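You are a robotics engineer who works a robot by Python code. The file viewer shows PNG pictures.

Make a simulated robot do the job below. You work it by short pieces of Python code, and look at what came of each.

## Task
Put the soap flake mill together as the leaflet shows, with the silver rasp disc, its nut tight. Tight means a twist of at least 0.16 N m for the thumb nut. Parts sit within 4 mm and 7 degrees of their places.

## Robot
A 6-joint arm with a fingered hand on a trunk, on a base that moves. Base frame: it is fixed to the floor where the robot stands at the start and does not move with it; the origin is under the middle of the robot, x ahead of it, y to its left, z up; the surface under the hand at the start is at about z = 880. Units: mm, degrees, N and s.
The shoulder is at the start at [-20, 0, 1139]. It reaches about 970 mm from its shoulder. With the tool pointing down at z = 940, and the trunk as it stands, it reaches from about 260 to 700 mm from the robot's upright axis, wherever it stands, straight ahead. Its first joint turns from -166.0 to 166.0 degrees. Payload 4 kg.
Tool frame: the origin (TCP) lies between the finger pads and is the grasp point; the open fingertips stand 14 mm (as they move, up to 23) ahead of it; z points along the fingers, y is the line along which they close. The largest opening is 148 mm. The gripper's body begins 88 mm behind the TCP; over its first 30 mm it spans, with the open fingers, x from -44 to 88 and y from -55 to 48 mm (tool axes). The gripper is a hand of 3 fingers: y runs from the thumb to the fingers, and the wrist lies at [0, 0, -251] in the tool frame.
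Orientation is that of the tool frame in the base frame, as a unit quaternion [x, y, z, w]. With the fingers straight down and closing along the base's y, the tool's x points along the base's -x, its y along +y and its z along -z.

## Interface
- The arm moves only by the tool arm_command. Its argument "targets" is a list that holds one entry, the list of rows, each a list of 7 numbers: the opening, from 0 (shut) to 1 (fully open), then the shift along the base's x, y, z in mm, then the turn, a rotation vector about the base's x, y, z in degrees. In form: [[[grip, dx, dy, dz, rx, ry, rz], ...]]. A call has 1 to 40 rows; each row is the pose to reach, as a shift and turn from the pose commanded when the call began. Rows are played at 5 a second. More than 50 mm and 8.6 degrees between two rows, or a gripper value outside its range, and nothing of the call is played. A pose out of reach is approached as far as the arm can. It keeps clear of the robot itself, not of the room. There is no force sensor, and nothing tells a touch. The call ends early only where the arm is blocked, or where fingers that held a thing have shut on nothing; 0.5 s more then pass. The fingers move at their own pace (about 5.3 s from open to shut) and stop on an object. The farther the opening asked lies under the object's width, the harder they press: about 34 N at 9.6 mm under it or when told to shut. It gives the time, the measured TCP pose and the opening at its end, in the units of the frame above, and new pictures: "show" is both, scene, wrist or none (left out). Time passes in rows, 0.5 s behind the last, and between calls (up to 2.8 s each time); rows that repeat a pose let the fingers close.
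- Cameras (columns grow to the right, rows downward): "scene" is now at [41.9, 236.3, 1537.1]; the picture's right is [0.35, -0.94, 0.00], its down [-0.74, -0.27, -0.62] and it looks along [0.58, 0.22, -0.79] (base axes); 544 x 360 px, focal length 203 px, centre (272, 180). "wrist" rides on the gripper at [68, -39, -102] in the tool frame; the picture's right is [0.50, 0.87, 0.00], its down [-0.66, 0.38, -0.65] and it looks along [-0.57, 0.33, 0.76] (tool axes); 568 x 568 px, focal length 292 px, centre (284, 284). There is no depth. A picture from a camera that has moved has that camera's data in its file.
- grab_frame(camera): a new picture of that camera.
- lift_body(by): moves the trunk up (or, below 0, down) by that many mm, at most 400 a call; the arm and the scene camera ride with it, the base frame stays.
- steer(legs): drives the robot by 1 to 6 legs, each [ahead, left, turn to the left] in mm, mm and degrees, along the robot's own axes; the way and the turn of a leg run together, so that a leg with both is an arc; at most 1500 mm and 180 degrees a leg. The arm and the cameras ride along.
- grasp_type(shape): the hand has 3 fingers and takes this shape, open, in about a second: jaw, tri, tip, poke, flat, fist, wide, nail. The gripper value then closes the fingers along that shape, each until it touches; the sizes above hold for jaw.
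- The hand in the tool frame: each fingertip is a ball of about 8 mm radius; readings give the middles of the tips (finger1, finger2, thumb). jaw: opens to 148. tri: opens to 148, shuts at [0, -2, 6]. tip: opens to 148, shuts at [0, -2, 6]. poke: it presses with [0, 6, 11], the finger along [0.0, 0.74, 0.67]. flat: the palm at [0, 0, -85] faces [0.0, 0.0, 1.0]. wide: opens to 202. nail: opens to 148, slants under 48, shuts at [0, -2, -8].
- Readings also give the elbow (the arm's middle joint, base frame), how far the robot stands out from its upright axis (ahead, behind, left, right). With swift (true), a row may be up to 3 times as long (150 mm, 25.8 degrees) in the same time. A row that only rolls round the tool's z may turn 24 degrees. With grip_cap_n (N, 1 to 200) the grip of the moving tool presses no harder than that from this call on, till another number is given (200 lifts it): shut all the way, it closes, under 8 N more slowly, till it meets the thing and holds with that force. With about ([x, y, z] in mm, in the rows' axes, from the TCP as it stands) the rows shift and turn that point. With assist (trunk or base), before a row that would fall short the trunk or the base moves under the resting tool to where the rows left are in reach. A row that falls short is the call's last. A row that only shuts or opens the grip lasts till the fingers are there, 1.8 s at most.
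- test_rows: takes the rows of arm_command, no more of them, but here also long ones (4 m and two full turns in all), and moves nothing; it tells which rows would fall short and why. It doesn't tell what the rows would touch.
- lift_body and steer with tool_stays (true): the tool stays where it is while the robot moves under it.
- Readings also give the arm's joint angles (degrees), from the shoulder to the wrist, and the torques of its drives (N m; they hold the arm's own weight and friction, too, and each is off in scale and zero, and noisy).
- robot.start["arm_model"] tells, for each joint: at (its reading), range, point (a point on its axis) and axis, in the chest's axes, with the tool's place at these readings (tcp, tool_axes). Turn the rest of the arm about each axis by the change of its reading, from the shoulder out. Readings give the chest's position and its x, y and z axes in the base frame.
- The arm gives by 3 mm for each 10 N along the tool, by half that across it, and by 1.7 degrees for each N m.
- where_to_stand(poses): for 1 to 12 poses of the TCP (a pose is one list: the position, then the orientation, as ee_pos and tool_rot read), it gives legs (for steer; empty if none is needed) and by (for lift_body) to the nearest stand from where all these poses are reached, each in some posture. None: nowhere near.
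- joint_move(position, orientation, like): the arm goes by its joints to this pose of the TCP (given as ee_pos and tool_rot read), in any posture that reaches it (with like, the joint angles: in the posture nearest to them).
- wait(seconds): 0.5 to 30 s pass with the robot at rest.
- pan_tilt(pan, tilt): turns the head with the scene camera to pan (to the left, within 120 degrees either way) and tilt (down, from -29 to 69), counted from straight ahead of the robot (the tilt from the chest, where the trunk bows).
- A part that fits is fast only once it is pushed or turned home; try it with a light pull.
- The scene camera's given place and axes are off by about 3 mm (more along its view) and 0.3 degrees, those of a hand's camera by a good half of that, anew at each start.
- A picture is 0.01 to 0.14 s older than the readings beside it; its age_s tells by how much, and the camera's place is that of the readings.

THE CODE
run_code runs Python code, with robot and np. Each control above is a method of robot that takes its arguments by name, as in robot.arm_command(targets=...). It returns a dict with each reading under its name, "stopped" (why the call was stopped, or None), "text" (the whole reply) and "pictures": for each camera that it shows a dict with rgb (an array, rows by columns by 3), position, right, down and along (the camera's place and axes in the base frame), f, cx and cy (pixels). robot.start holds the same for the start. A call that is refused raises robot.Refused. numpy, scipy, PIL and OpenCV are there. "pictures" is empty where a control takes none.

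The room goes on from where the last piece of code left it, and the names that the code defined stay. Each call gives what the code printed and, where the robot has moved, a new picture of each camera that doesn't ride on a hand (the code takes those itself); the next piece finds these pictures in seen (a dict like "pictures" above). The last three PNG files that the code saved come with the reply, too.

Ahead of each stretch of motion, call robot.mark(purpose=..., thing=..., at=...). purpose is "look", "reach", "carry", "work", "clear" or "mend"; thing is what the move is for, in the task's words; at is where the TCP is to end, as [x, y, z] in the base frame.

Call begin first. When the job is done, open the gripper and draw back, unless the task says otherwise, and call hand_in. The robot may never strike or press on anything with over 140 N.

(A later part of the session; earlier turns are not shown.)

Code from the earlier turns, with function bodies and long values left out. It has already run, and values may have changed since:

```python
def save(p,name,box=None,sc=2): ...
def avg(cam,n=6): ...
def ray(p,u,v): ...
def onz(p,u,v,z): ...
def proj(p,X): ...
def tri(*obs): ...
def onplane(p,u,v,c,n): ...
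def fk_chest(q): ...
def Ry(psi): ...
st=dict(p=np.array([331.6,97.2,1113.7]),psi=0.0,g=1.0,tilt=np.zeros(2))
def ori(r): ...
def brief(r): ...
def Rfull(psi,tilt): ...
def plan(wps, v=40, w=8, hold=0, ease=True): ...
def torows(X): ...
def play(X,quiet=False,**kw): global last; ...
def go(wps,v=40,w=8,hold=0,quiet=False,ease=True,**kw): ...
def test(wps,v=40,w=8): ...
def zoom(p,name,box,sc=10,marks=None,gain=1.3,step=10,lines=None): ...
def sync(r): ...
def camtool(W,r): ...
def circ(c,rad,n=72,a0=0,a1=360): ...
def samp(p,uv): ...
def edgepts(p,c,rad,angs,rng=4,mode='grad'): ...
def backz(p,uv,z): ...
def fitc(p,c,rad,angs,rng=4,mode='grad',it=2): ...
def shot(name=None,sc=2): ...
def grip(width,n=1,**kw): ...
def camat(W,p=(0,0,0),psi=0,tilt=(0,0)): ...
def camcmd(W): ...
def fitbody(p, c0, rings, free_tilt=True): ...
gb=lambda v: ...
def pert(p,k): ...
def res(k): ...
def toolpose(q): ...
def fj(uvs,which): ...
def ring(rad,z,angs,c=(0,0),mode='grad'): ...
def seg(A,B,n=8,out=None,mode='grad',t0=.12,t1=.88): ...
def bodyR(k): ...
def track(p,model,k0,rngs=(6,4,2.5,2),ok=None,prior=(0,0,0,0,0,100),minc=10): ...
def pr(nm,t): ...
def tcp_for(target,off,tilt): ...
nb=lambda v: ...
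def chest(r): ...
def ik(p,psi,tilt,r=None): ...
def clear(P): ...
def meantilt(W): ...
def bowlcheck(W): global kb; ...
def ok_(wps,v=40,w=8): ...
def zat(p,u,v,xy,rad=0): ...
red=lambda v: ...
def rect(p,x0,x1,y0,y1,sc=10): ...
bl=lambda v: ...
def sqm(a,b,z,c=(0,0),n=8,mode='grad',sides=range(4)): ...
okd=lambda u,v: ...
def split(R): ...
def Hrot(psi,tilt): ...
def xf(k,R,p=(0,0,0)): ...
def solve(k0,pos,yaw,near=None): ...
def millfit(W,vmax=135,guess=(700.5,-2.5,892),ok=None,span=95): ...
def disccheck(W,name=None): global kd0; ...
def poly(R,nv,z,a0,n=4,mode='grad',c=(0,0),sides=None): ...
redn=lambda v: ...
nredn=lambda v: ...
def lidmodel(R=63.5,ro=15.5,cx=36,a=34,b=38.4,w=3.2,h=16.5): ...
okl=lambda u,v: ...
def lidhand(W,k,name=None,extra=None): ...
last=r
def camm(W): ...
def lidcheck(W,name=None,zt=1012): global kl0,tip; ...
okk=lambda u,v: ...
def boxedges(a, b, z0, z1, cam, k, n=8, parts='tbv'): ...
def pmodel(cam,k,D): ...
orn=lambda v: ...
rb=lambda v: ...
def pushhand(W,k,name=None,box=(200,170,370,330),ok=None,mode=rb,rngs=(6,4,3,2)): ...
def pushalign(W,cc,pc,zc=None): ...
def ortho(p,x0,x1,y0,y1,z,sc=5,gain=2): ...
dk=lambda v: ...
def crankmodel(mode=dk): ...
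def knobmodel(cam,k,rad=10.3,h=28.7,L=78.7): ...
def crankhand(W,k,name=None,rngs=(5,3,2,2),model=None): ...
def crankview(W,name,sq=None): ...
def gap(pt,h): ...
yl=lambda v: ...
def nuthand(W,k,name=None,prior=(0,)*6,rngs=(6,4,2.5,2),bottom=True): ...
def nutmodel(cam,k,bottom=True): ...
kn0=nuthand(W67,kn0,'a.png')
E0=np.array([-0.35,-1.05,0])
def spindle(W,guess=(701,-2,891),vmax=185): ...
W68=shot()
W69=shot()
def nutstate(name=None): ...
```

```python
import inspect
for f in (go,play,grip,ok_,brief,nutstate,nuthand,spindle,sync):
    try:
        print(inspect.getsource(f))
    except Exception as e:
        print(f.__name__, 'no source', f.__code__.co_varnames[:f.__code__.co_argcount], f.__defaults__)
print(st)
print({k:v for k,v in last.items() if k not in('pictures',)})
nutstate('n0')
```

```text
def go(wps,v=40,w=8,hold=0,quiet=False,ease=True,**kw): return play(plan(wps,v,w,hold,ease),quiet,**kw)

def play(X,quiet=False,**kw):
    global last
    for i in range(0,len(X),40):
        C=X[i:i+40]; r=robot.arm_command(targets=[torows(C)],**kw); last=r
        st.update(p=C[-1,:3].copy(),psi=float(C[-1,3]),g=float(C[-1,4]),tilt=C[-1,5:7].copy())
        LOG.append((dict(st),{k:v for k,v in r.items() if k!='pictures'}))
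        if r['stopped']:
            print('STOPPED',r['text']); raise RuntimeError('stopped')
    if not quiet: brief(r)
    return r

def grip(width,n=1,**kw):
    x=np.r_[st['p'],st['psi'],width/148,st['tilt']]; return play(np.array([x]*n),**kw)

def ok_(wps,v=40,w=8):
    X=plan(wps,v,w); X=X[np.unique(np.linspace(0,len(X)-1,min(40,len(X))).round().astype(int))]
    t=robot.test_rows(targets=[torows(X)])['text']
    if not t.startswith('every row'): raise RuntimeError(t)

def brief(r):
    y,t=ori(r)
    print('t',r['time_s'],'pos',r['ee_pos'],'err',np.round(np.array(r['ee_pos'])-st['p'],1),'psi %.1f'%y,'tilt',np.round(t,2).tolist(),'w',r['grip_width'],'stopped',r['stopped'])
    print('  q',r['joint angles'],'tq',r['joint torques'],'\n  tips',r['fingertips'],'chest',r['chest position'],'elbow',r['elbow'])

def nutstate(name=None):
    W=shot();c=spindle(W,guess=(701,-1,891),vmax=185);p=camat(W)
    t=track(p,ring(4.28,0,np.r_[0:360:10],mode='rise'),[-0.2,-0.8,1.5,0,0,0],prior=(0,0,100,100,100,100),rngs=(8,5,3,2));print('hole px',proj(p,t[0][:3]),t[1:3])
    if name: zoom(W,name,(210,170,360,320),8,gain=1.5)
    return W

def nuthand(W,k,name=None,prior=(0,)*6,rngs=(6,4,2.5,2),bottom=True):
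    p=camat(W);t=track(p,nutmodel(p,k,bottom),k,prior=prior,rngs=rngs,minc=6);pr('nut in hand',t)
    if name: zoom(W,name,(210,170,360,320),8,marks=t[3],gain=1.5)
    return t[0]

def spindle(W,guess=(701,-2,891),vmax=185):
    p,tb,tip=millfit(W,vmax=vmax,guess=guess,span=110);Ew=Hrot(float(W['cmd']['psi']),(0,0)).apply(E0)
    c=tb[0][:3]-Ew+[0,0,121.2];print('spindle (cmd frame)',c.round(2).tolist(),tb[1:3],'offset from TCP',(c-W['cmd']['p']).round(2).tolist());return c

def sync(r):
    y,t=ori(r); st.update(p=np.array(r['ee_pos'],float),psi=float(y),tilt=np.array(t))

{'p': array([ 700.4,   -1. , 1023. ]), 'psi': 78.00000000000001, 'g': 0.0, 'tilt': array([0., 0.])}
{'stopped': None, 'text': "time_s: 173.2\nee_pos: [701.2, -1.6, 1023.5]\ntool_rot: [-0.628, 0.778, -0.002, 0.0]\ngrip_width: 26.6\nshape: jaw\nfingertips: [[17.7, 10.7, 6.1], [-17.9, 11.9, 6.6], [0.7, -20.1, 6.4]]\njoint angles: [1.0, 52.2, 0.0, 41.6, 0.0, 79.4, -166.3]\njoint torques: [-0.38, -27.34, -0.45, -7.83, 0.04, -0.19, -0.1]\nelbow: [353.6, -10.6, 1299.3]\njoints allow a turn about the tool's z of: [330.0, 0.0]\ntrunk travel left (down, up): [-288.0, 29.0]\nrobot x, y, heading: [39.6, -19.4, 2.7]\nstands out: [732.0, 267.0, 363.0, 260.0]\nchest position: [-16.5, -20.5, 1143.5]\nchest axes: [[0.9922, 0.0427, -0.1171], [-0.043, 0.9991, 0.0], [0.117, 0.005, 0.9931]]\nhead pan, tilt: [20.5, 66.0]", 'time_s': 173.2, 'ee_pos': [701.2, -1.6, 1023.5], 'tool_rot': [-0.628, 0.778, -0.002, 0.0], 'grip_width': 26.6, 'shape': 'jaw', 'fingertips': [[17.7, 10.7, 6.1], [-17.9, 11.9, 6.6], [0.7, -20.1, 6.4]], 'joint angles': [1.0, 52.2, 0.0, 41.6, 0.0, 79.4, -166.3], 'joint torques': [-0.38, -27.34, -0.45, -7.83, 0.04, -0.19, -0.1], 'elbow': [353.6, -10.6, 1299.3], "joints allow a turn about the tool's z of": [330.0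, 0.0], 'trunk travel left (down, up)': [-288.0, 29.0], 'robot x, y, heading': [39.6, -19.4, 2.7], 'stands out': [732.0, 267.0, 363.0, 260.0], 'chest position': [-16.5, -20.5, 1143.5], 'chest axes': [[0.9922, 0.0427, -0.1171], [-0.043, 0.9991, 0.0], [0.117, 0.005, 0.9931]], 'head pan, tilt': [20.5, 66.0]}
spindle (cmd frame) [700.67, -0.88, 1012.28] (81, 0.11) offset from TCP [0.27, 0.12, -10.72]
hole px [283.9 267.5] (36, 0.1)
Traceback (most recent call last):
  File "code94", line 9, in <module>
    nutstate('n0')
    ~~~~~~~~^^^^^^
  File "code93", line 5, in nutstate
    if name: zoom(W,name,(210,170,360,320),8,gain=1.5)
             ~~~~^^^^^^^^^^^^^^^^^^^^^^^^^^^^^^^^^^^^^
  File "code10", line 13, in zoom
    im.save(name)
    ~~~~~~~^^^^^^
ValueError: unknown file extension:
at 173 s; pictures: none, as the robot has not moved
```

```python
print(kn0)
W=nutstate('n0.png');zoom(W,'n0full.png',(0,0,568,568),2,gain=1.3)
```

```text
[ 1.3 -0.  -0.9 -0.4 -1.9 44.1]
spindle (cmd frame) [700.67, -0.88, 1012.26] (81, 0.11) offset from TCP [0.27, 0.12, -10.74]
hole px [283.9 267.5] (36, 0.1)
at 173 s; pictures: n0.png, n0full.png
```

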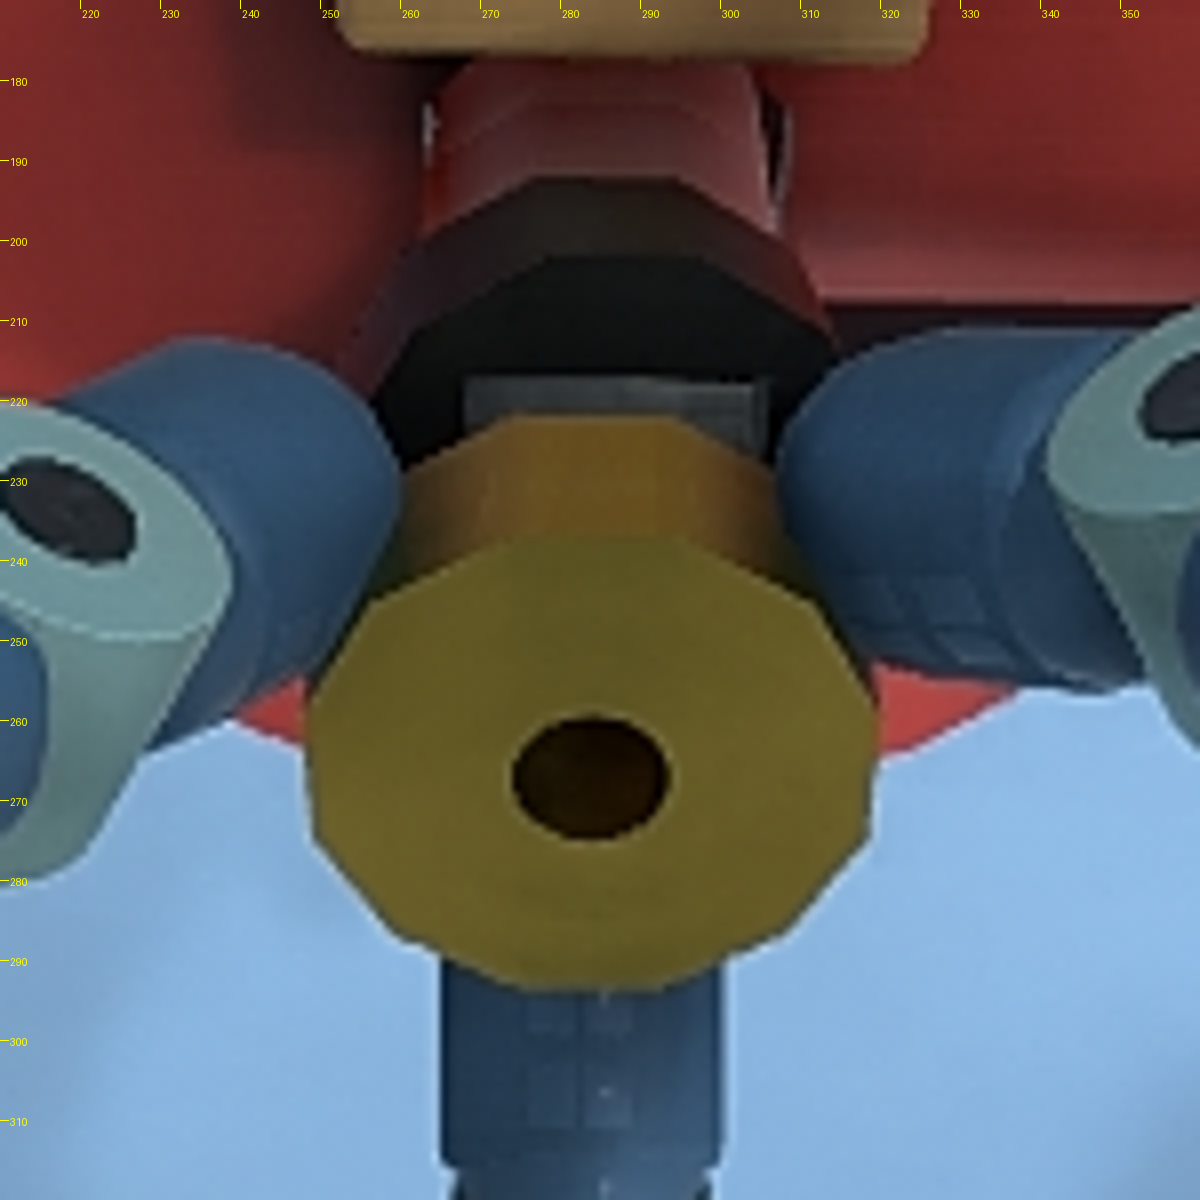

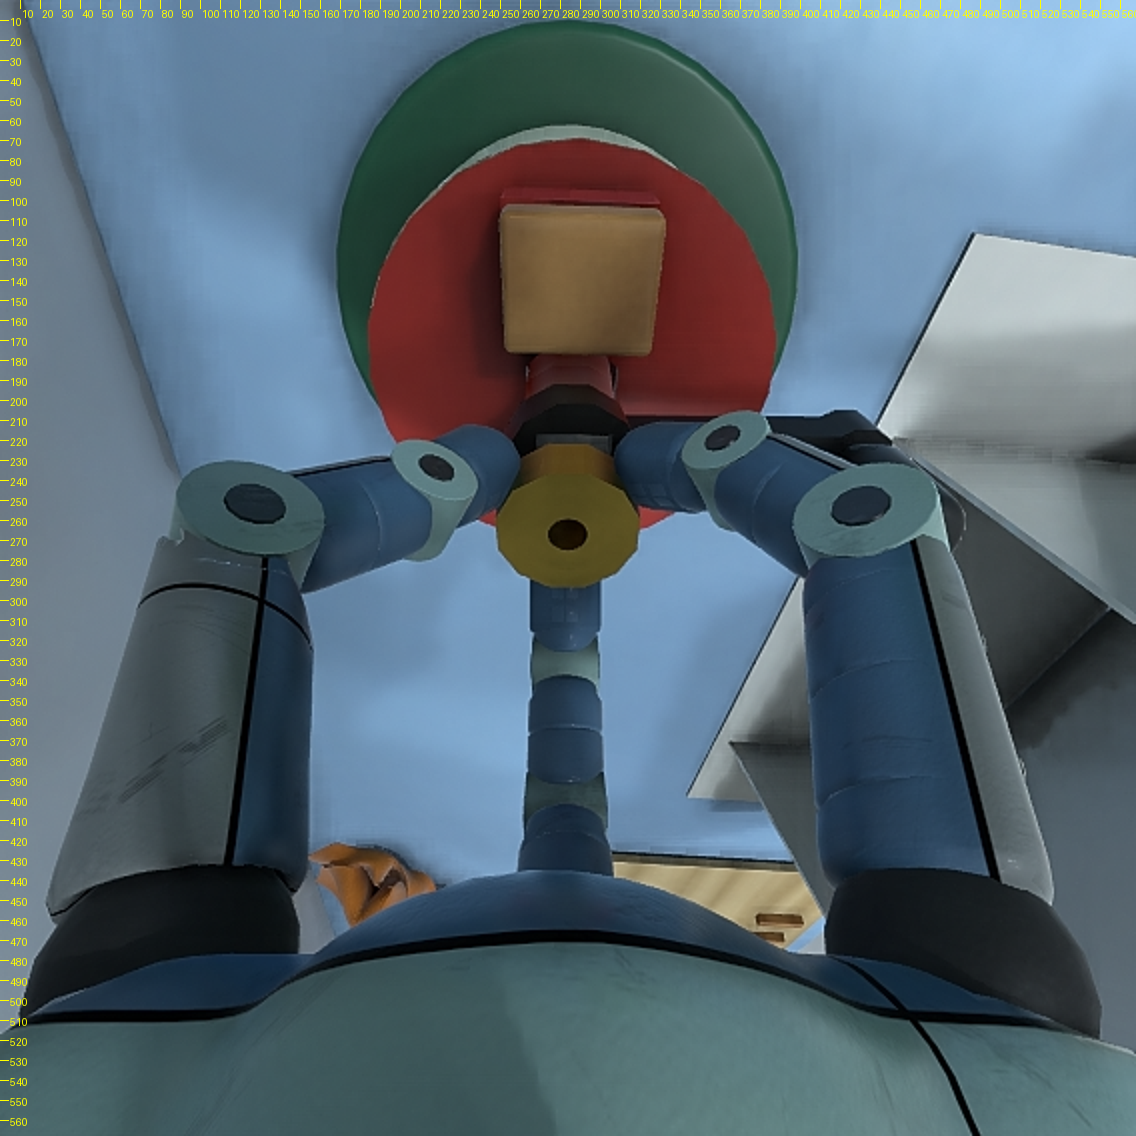

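```python
robot.mark(purpose='carry',thing='thumb nut',at=[700.6,-0.9,1020.5])
go([(700.6,-0.9,1020.5,78,None)],v=1.5,hold=0)
W=nutstate('n1.png')
```

```text
t 173.9 pos [702.0, -1.8, 1021.4] err [ 1.4 -0.9  0.9] psi 77.8 tilt [-0.18, -0.14] w 26.6 stopped None
  q [1.0, 52.3, 0.0, 41.7, 0.0, 79.2, -166.2] tq [-0.34, -27.31, -0.55, -7.92, 0.05, -0.18, -0.11] 
  tips [[17.7, 10.7, 6.1], [-17.9, 11.9, 6.6], [0.7, -20.1, 6.4]] chest [-16.6, -20.5, 1143.5] elbow [352.1, -10.7, 1301.0]
spindle (cmd frame) [700.61, -0.75, 1012.0] (81, 0.11) offset from TCP [0.01, 0.15, -8.5]
hole px [283.9 267.5] (36, 0.11)
at 174 s; pictures: scene, n1.png
```

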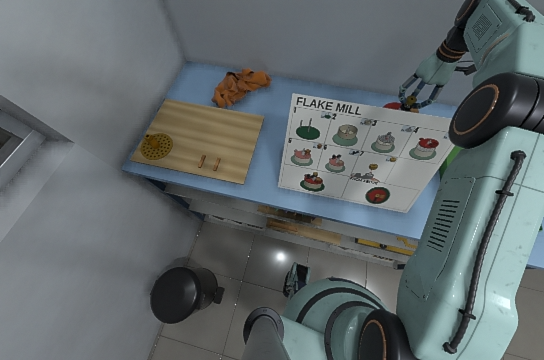

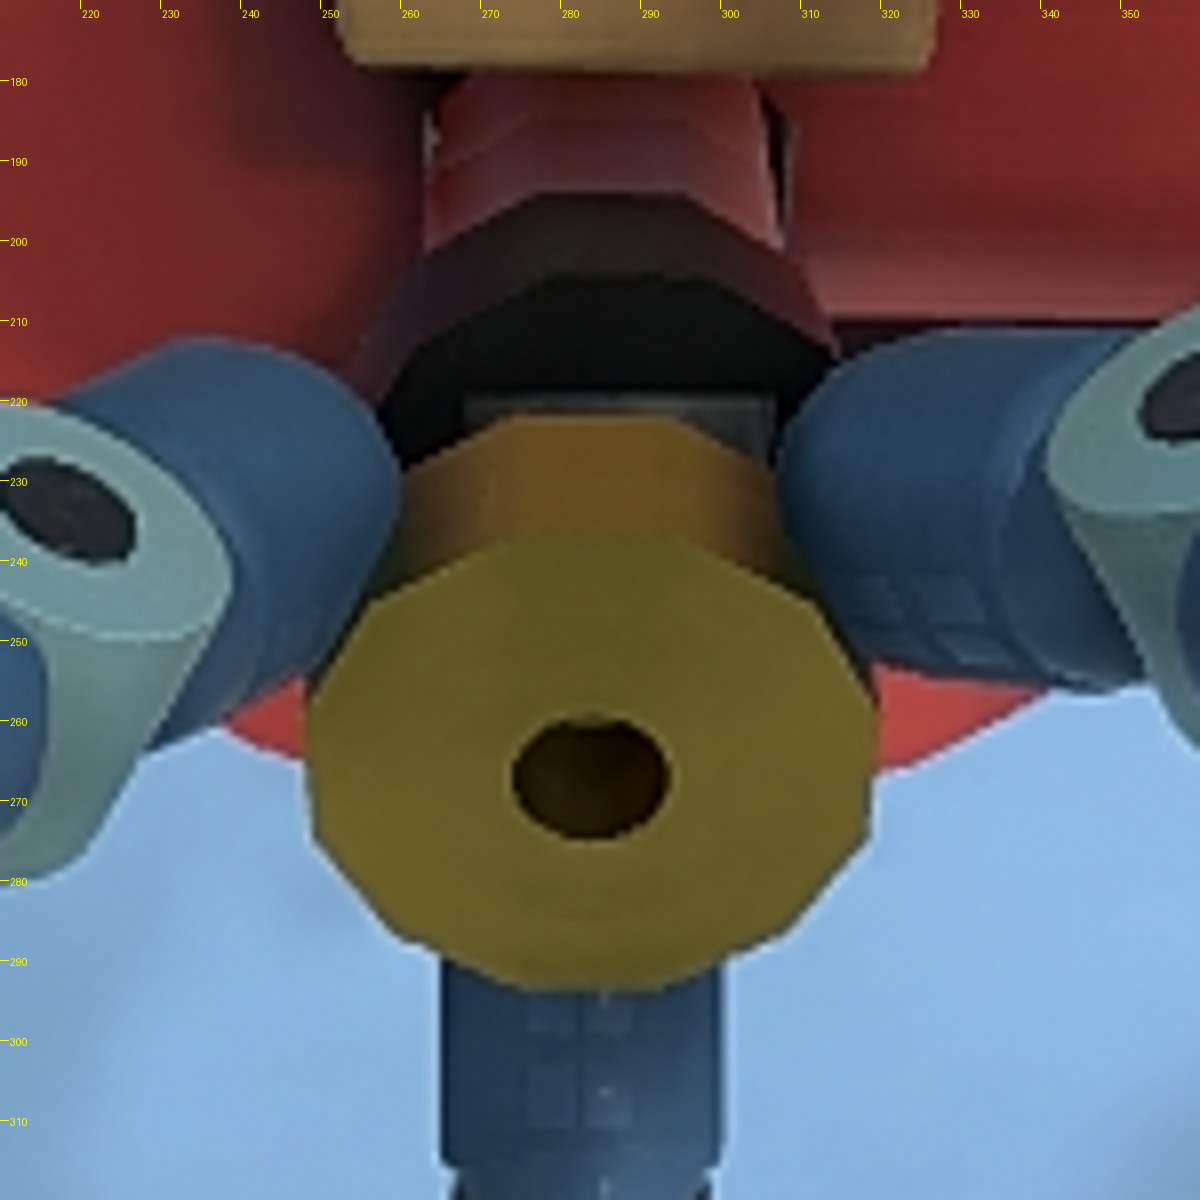

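```python
robot.mark(purpose='carry',thing='thumb nut',at=[700.6,-0.8,1017.5])
go([(700.6,-0.8,1017.5,78,None)],v=1.5,hold=0)
W=nutstate('n1.png')
```

```text
t 174.8 pos [702.1, -0.5, 1019.1] err [1.5 0.3 1.6] psi 77.8 tilt [-0.18, -0.14] w 26.4 stopped None
  q [1.0, 52.5, 0.0, 41.9, 0.0, 78.9, -166.3] tq [1.21, -25.42, -0.42, -7.6, -0.32, -0.26, -0.16] 
  tips [[17.7, 10.7, 6.1], [-17.9, 11.9, 6.6], [0.7, -20.1, 6.4]] chest [-16.8, -20.4, 1143.5] elbow [353.4, -12.7, 1299.0]
spindle (cmd frame) [700.73, -0.85, 1011.29] (81, 0.11) offset from TCP [0.13, -0.05, -6.21]
hole px [283.9 268. ] (36, 0.09)
at 175 s; pictures: scene, n1.png
```

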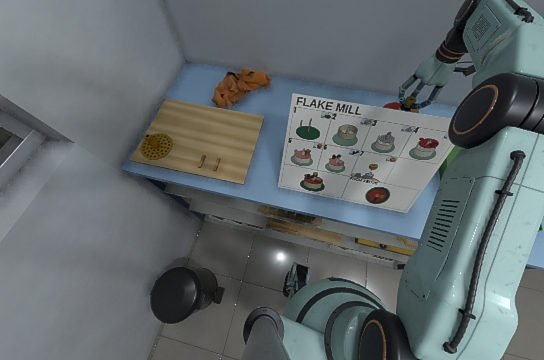

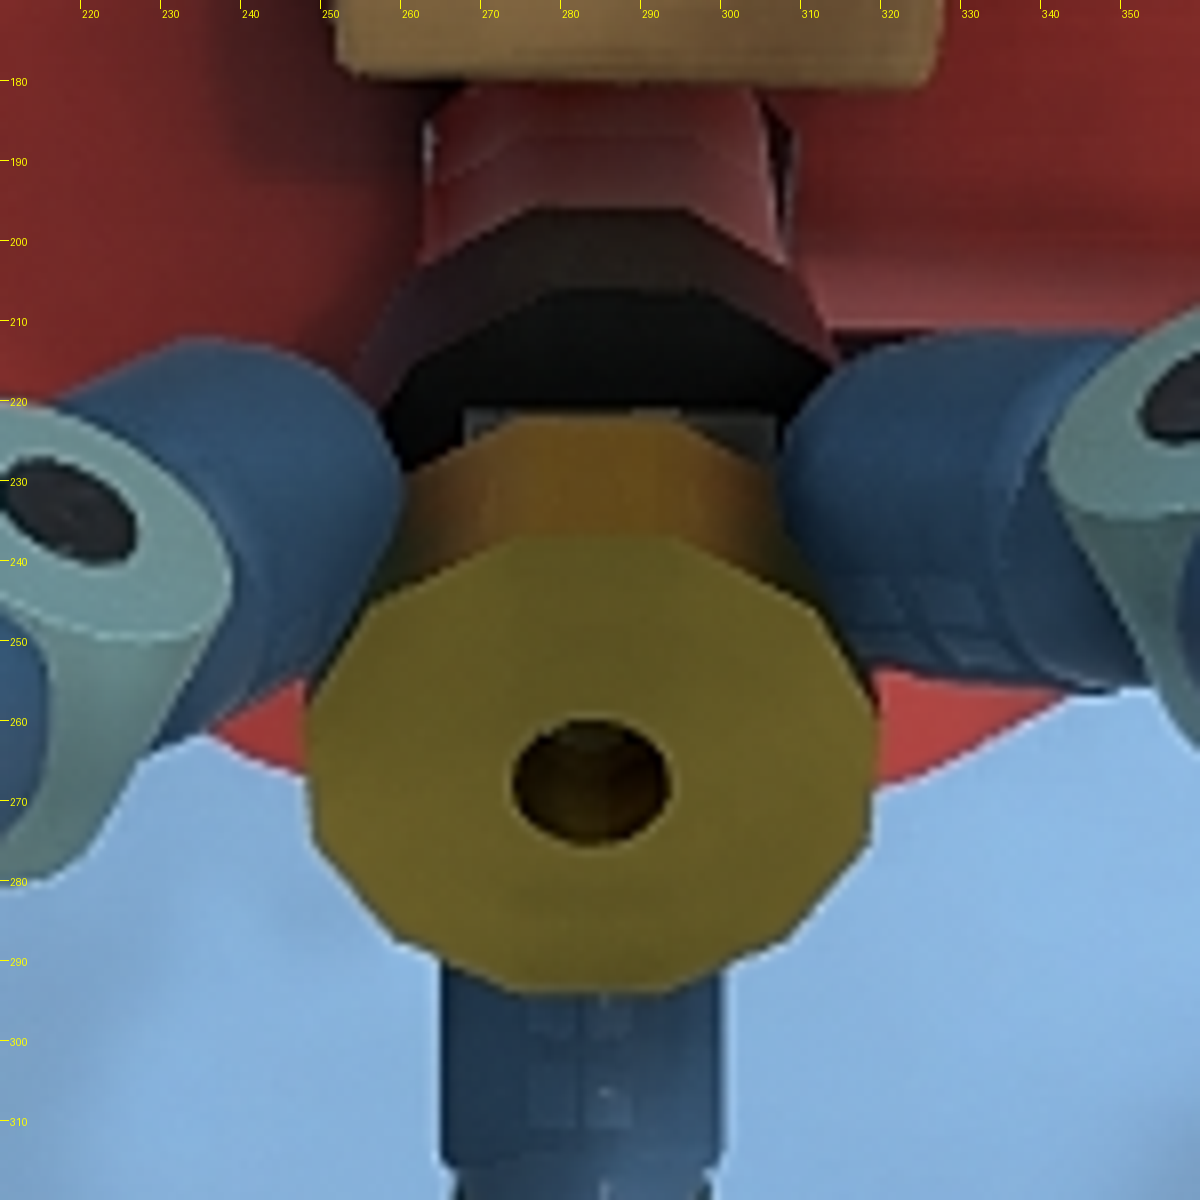

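```python
def roll(psi,z=None,w=15,xy=None,g=None,ease=True,**kw):
    d=psi-st['psi'];n=max(1,int(np.ceil(abs(d)/w)))
    while True:
        if ease and n>2:
            vel=np.minimum(1,np.minimum(np.arange(n)+1,n-np.arange(n))/2);t=np.cumsum(vel)/vel.sum()
        else: t=np.arange(1,n+1)/n
        if np.diff(np.r_[0,t]).max()*abs(d)<=w+1e-6: break
        n+=1
    a=np.r_[st['p'],st['psi'],st['g'],st['tilt']];b=a.copy();b[3]=psi
    if z is not None:b[2]=z
    if xy is not None:b[:2]=xy
    if g is not None:a[4]=b[4]=g/148
    return a+t[:,None]*(b-a)
print(E0)
robot.mark(purpose='work',thing='thumb nut',at=[700.6,-0.9,1016.5])
play(roll(-42,1016.5,w=15,xy=(700.6,-0.95)))
W=nutstate('n1.png');zoom(W,'n0full.png',(0,0,568,568),2,gain=1.3,step=50)
```

```text
[-0.3 -1.1  0. ]
t 177.0 pos [699.6, -2.1, 1018.7] err [-1.  -1.2  2.2] psi -42.1 tilt [-0.04, -0.11] w 26.8 stopped None
  q [1.1, 52.5, 0.0, 42.0, 0.2, 78.8, -46.6] tq [0.47, -25.21, -0.53, -8.09, -0.16, -0.8, -0.14] 
  tips [[17.8, 9.8, 5.9], [-17.9, 9.6, 4.7], [0.7, -20.1, 6.4]] chest [-16.2, -20.1, 1144.0] elbow [356.0, -10.2, 1298.3]
spindle (cmd frame) [699.87, -1.18, 1011.17] (58, 0.1) offset from TCP [-0.73, -0.23, -5.33]
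hole px [283.5 267.1] (36, 0.1)
at 177 s; pictures: scene, n1.png, n0full.png
```

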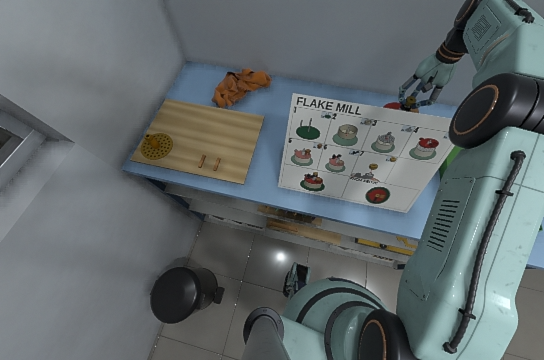

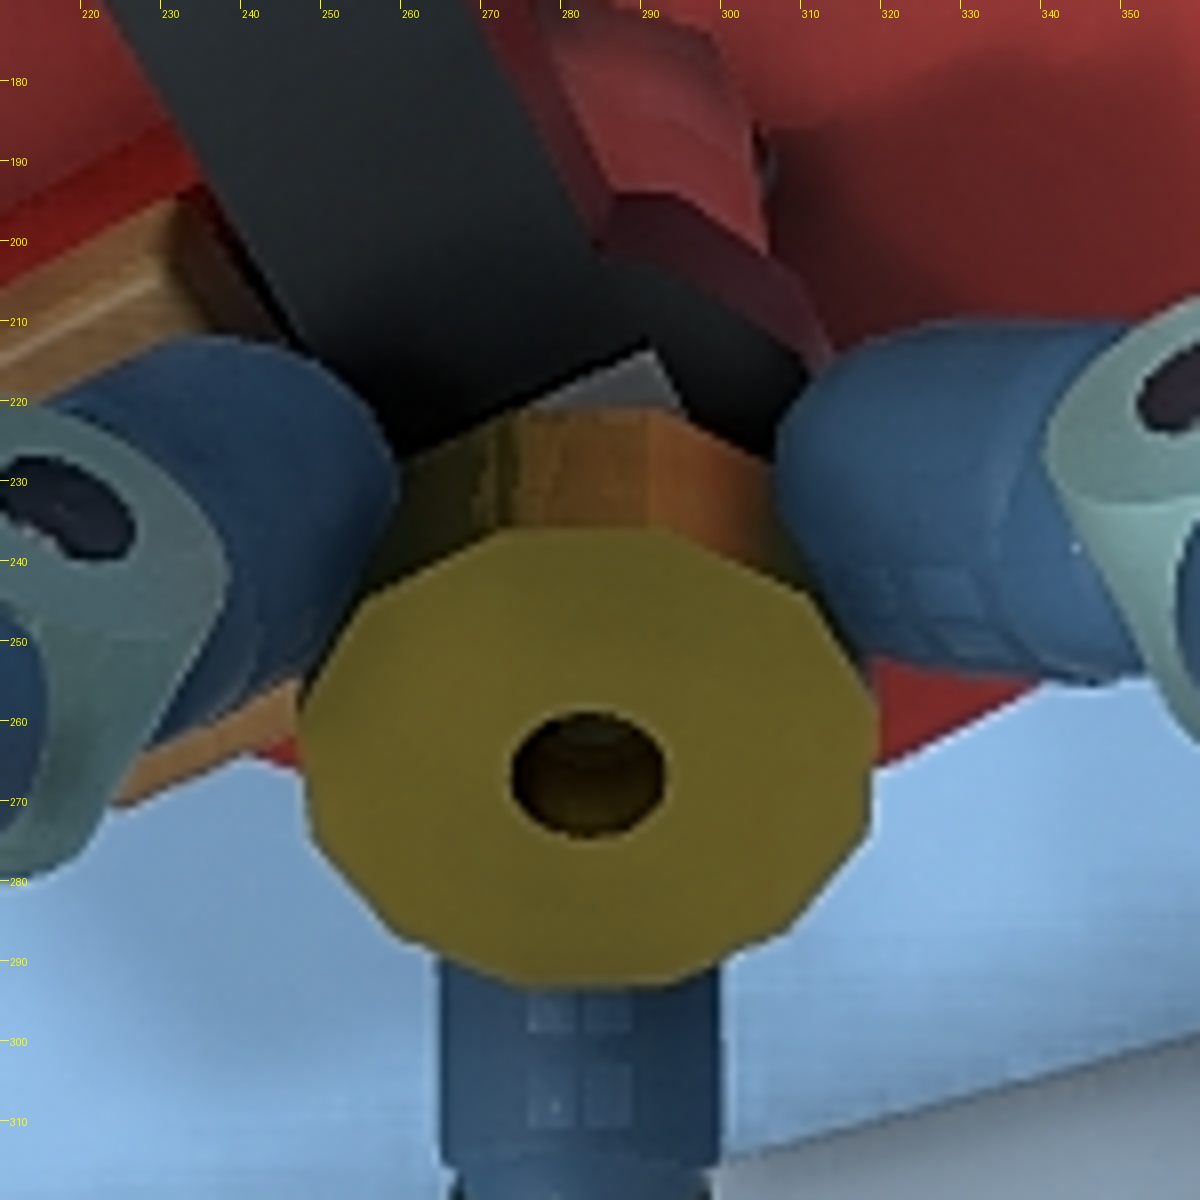

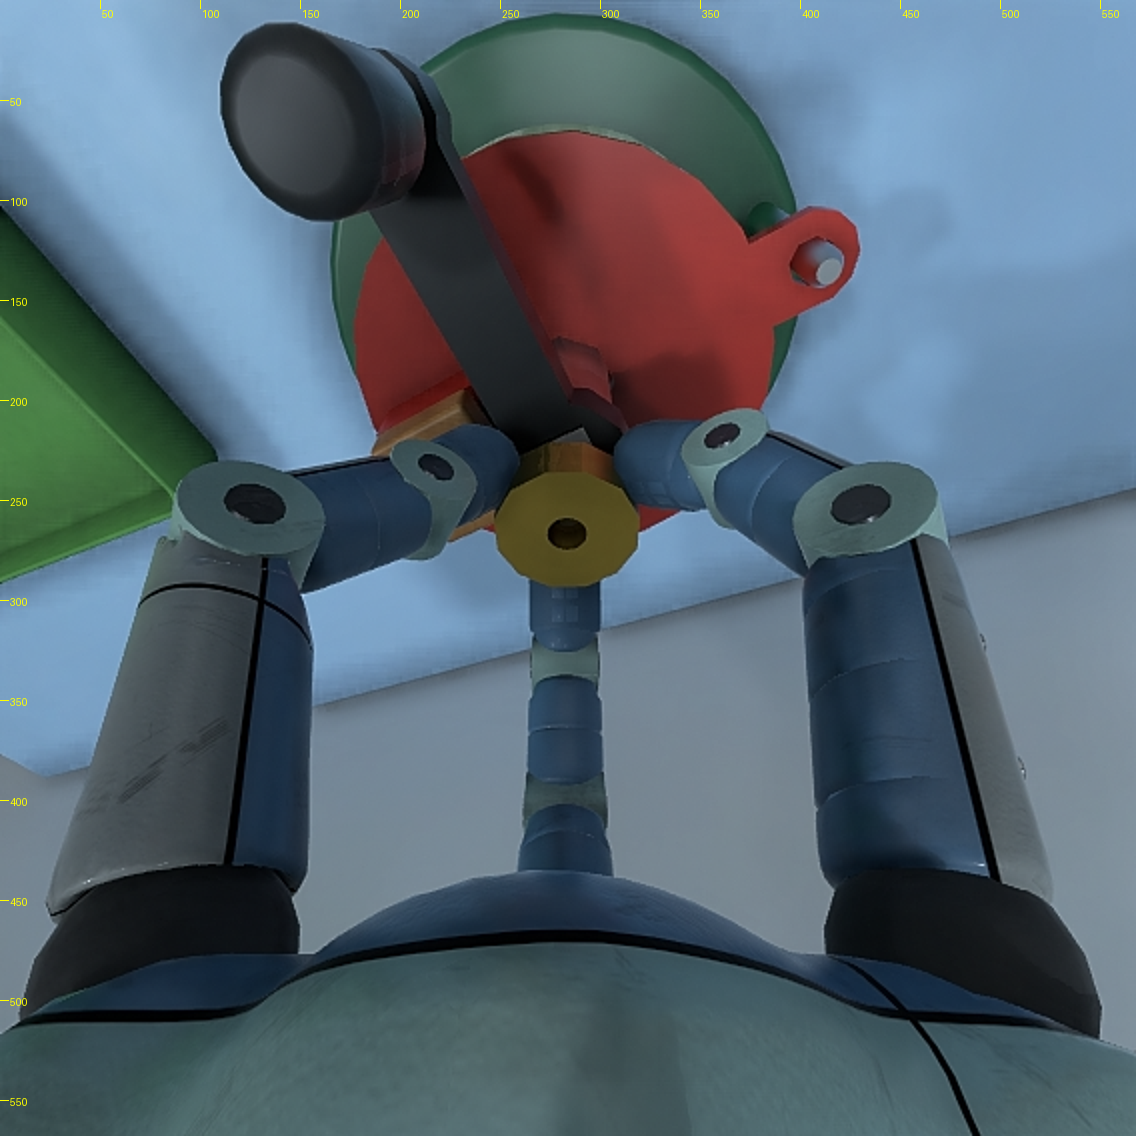

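```python
robot.mark(purpose='work',thing='thumb nut',at=[700.3,-1.1,1015.2])
play(roll(-252,1015.2,w=20,xy=(700.3,-1.1)))
W=nutstate('n1.png');zoom(W,'n0full.png',(0,0,568,568),2,gain=1.3,step=50)
```

```text
t 179.9 pos [700.1, -2.0, 1017.9] err [-0.2 -0.9  2.7] psi 107.8 tilt [0.07, 0.09] w 26.1 stopped None
  q [1.1, 52.5, 0.0, 42.0, 0.2, 78.8, 163.5] tq [0.27, -23.98, -0.42, -6.11, -0.06, 0.16, -0.12] 
  tips [[17.8, 9.8, 5.9], [-19.9, 9.9, 6.5], [-0.5, -20.8, 6.3]] chest [-15.9, -20.2, 1144.0] elbow [354.5, -8.9, 1299.2]
spindle (cmd frame) [700.85, -0.6, 1010.59] (81, 0.11) offset from TCP [0.55, 0.5, -4.61]
hole px [282.3 268.6] (36, 0.1)
at 180 s; pictures: scene, n1.png, n0full.png
```

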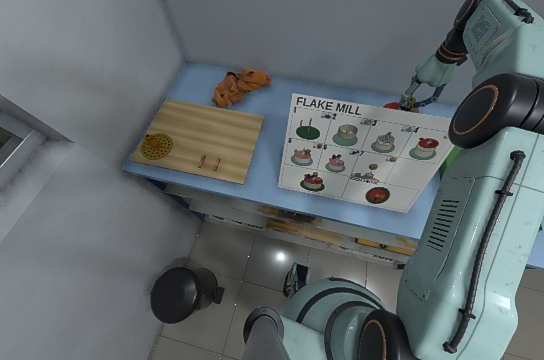

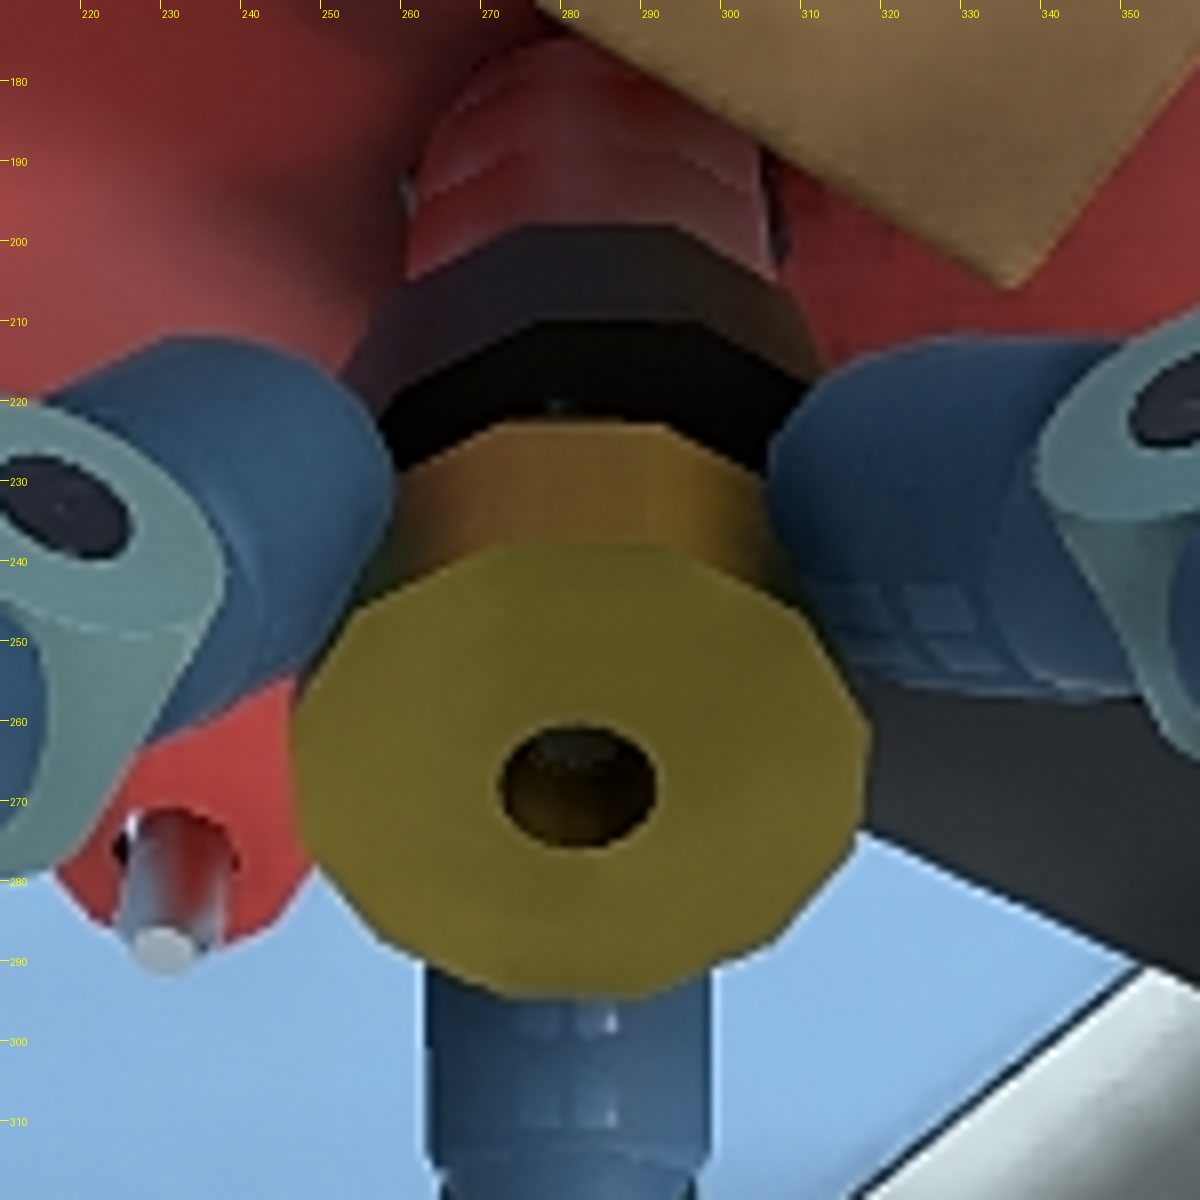

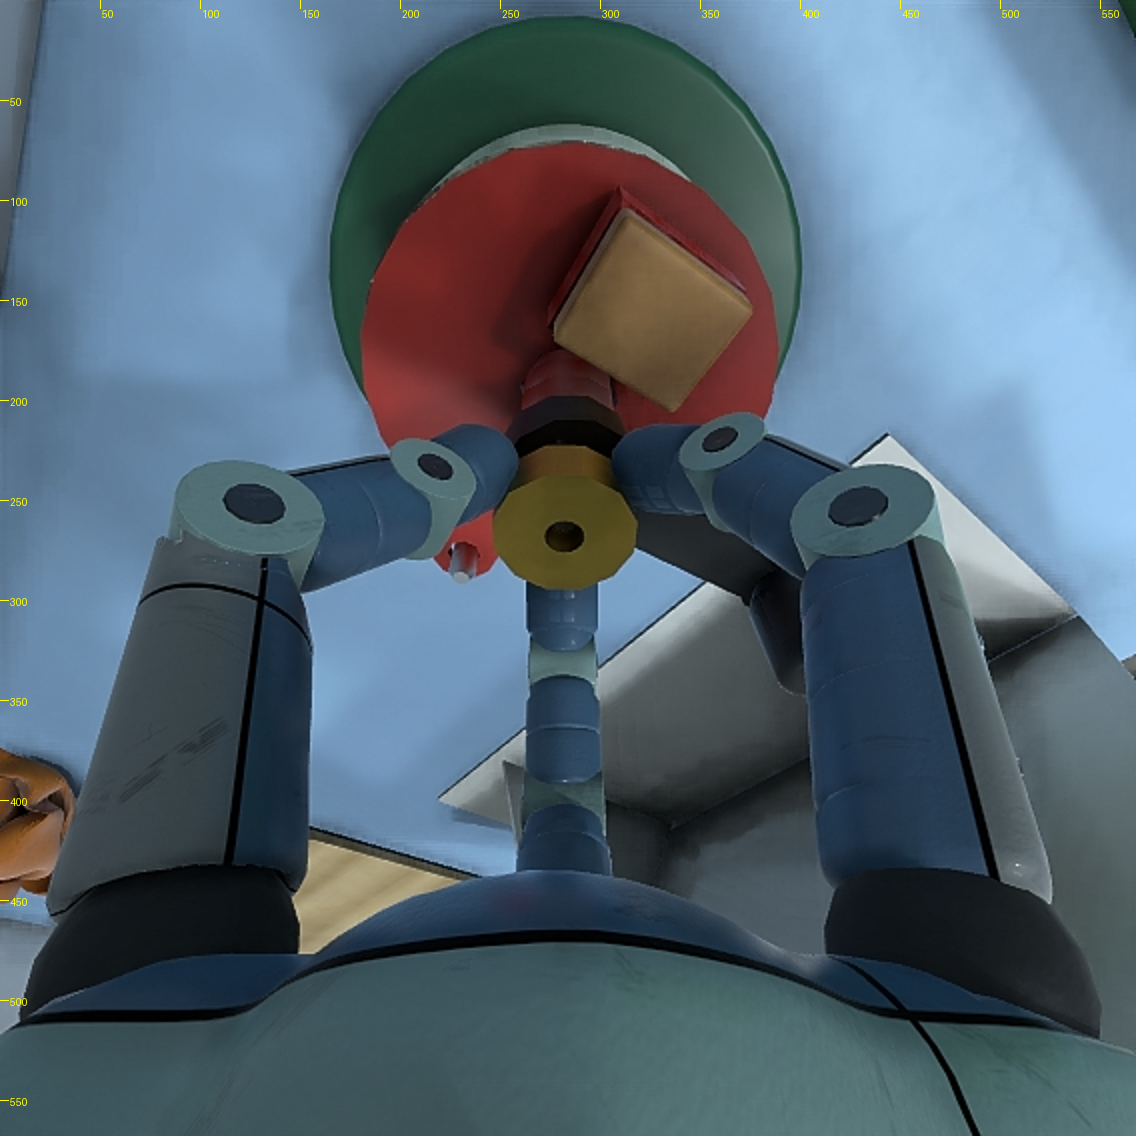

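```python
def row(**k):
    x=np.r_[st['p'],st['psi'],st['g'],st['tilt']]
    if 'z' in k:x[2]=k['z']
    if 'g' in k:x[4]=k['g']/148
    return x[None]
def chain(*fs):
    s0={k:np.copy(v) for k,v in st.items()};out=[]
    for f in fs:
        X=f();out.append(X);st.update(p=X[-1,:3].copy(),psi=float(X[-1,3]),g=float(X[-1,4]),tilt=X[-1,5:7].copy())
    st.update(p=s0['p'],psi=float(s0['psi']),g=float(s0['g']),tilt=s0['tilt'])
    return np.vstack(out)
robot.mark(purpose='work',thing='thumb nut',at=[700.5,-0.9,1017.0])
X=chain(lambda:row(z=1016.9),lambda:row(g=44),lambda:roll(78,1017.0,w=23,xy=(700.5,-0.9)))
play(X)
W=nutstate('n1.png');zoom(W,'n0full.png',(0,0,568,568),2,gain=1.3,step=50)
k1=nuthand(W,kn0)
```

```text
t 184.6 pos [701.1, -0.6, 1017.6] err [0.6 0.3 0.6] psi 78.2 tilt [-0.04, 0.41] w 43.3 stopped None
  q [1.0, 53.0, 0.0, 41.1, 0.2, 79.6, -166.7] tq [-0.01, -26.86, -0.38, -7.92, 0.07, -0.14, -0.14] 
  tips [[25.6, 14.3, 5.2], [-25.9, 15.3, 6.1], [-0.3, -30.5, 6.0]] chest [-16.2, -19.5, 1144.0] elbow [355.7, -7.8, 1296.4]
spindle (cmd frame) [701.26, -1.59, 1012.33] (81, 0.1) offset from TCP [0.76, -0.69, -4.67]
hole px [283.6 267.4] (36, 0.09)
nut in hand [-0.24, -1.08, 1.54, -0.26, 0.59, 43.04] 99 0.26
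at 185 s; pictures: scene, n1.png, n0full.png
```

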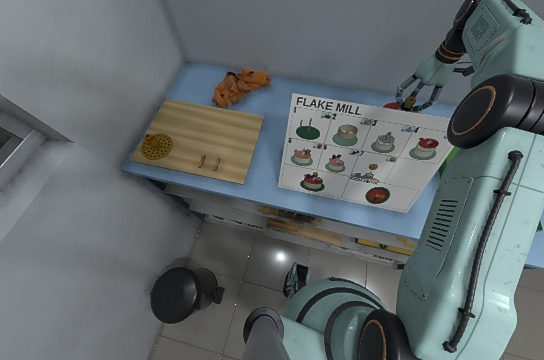

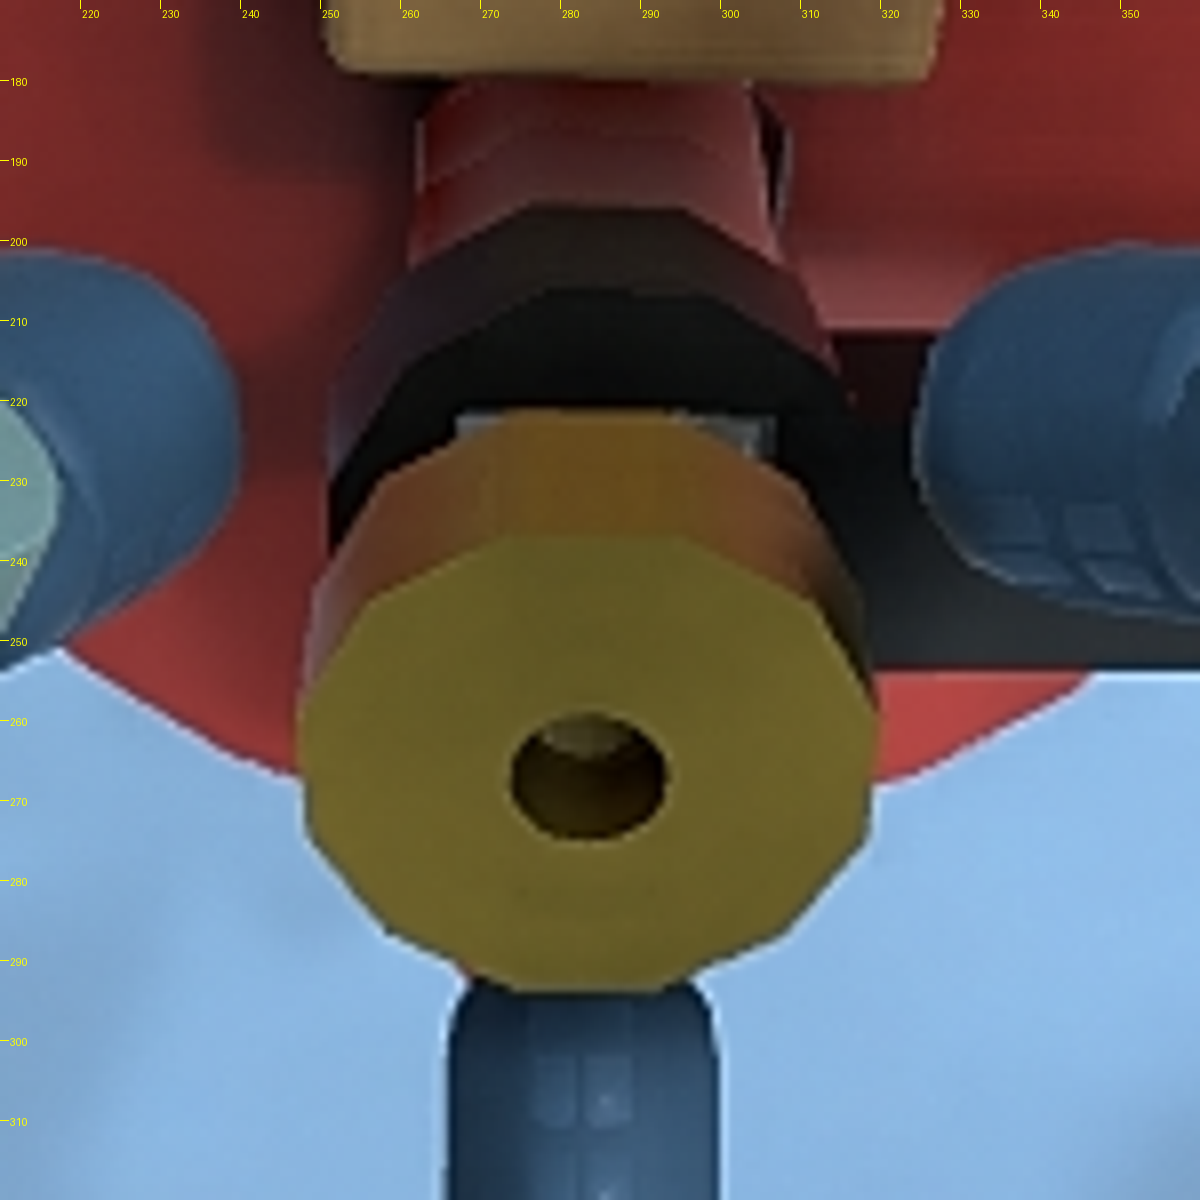

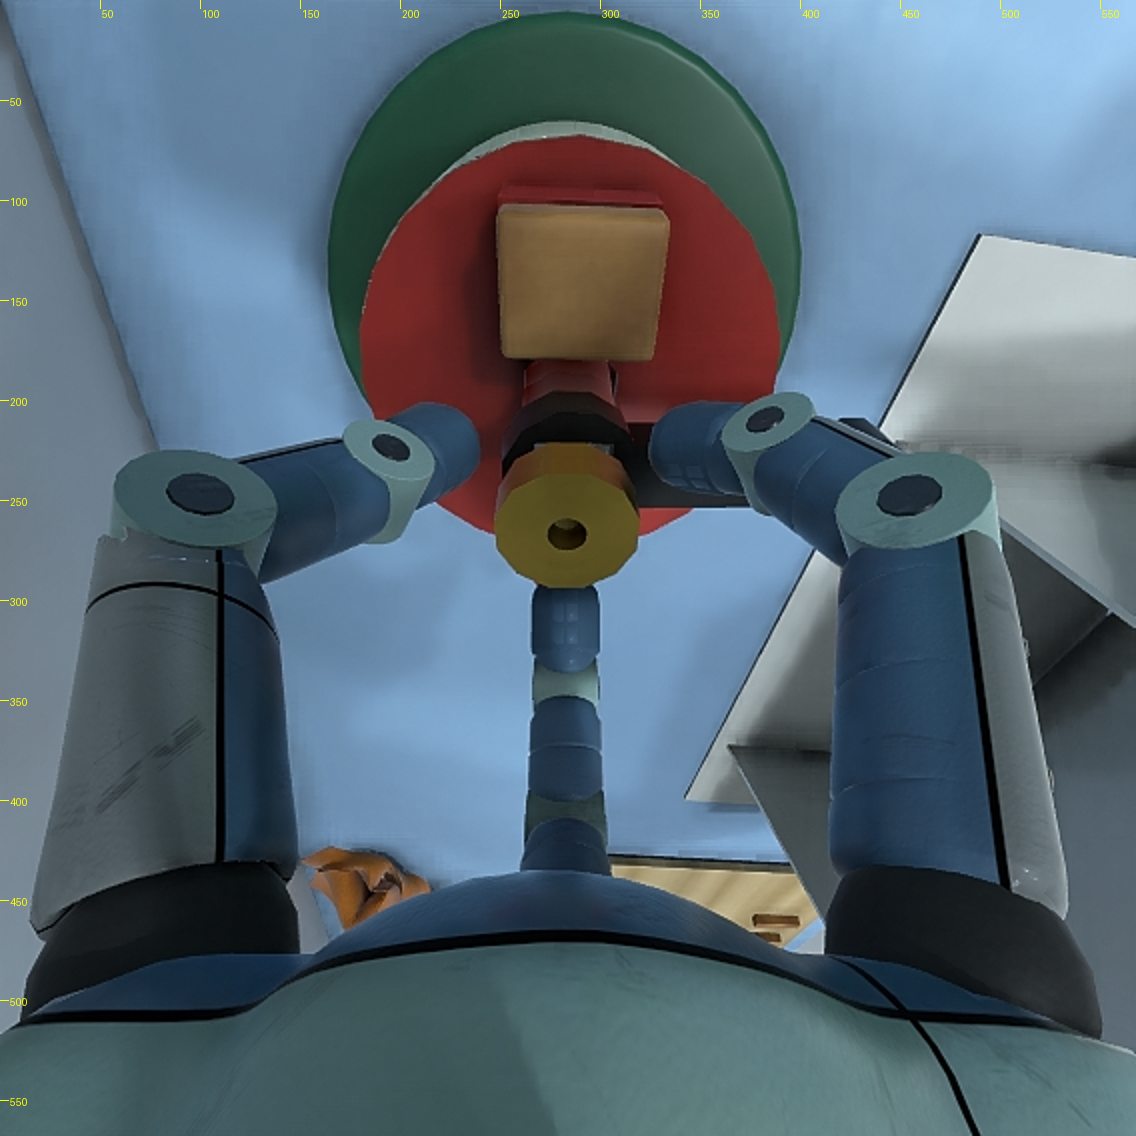

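```python
robot.mark(purpose='work',thing='thumb nut',at=[700.6,-0.9,1015.0])
X=chain(lambda:row(g=0),lambda:row(g=0),lambda:roll(-252,1015.0,w=20,xy=(700.6,-0.9)))
play(X,grip_cap_n=10)
W=nutstate('n1.png');zoom(W,'n0full.png',(0,0,568,568),2,gain=1.3,step=50)
k1=nuthand(W,k1)
```

```text
t 189.8 pos [700.1, -0.7, 1015.6] err [-0.5  0.2  0.6] psi 108.1 tilt [-0.03, 0.16] w 26.8 stopped None
  q [1.0, 52.6, 0.0, 42.2, 0.1, 78.7, 163.3] tq [-0.15, -27.02, -0.52, -8.09, -0.12, -0.23, -0.1] 
  tips [[17.8, 10.1, 5.8], [-18.4, 10.5, 6.1], [0.1, -20.4, 6.0]] chest [-16.2, -19.5, 1144.0] elbow [353.6, -10.2, 1300.1]
spindle (cmd frame) [701.33, -0.87, 1012.43] (80, 0.11) offset from TCP [0.73, 0.03, -2.57]
hole px [282.7 269.2] (36, 0.1)
nut in hand [0.02, -1.31, 2.62, -0.16, -0.31, 44.95] 94 0.14
at 190 s; pictures: scene, n1.png, n0full.png
```

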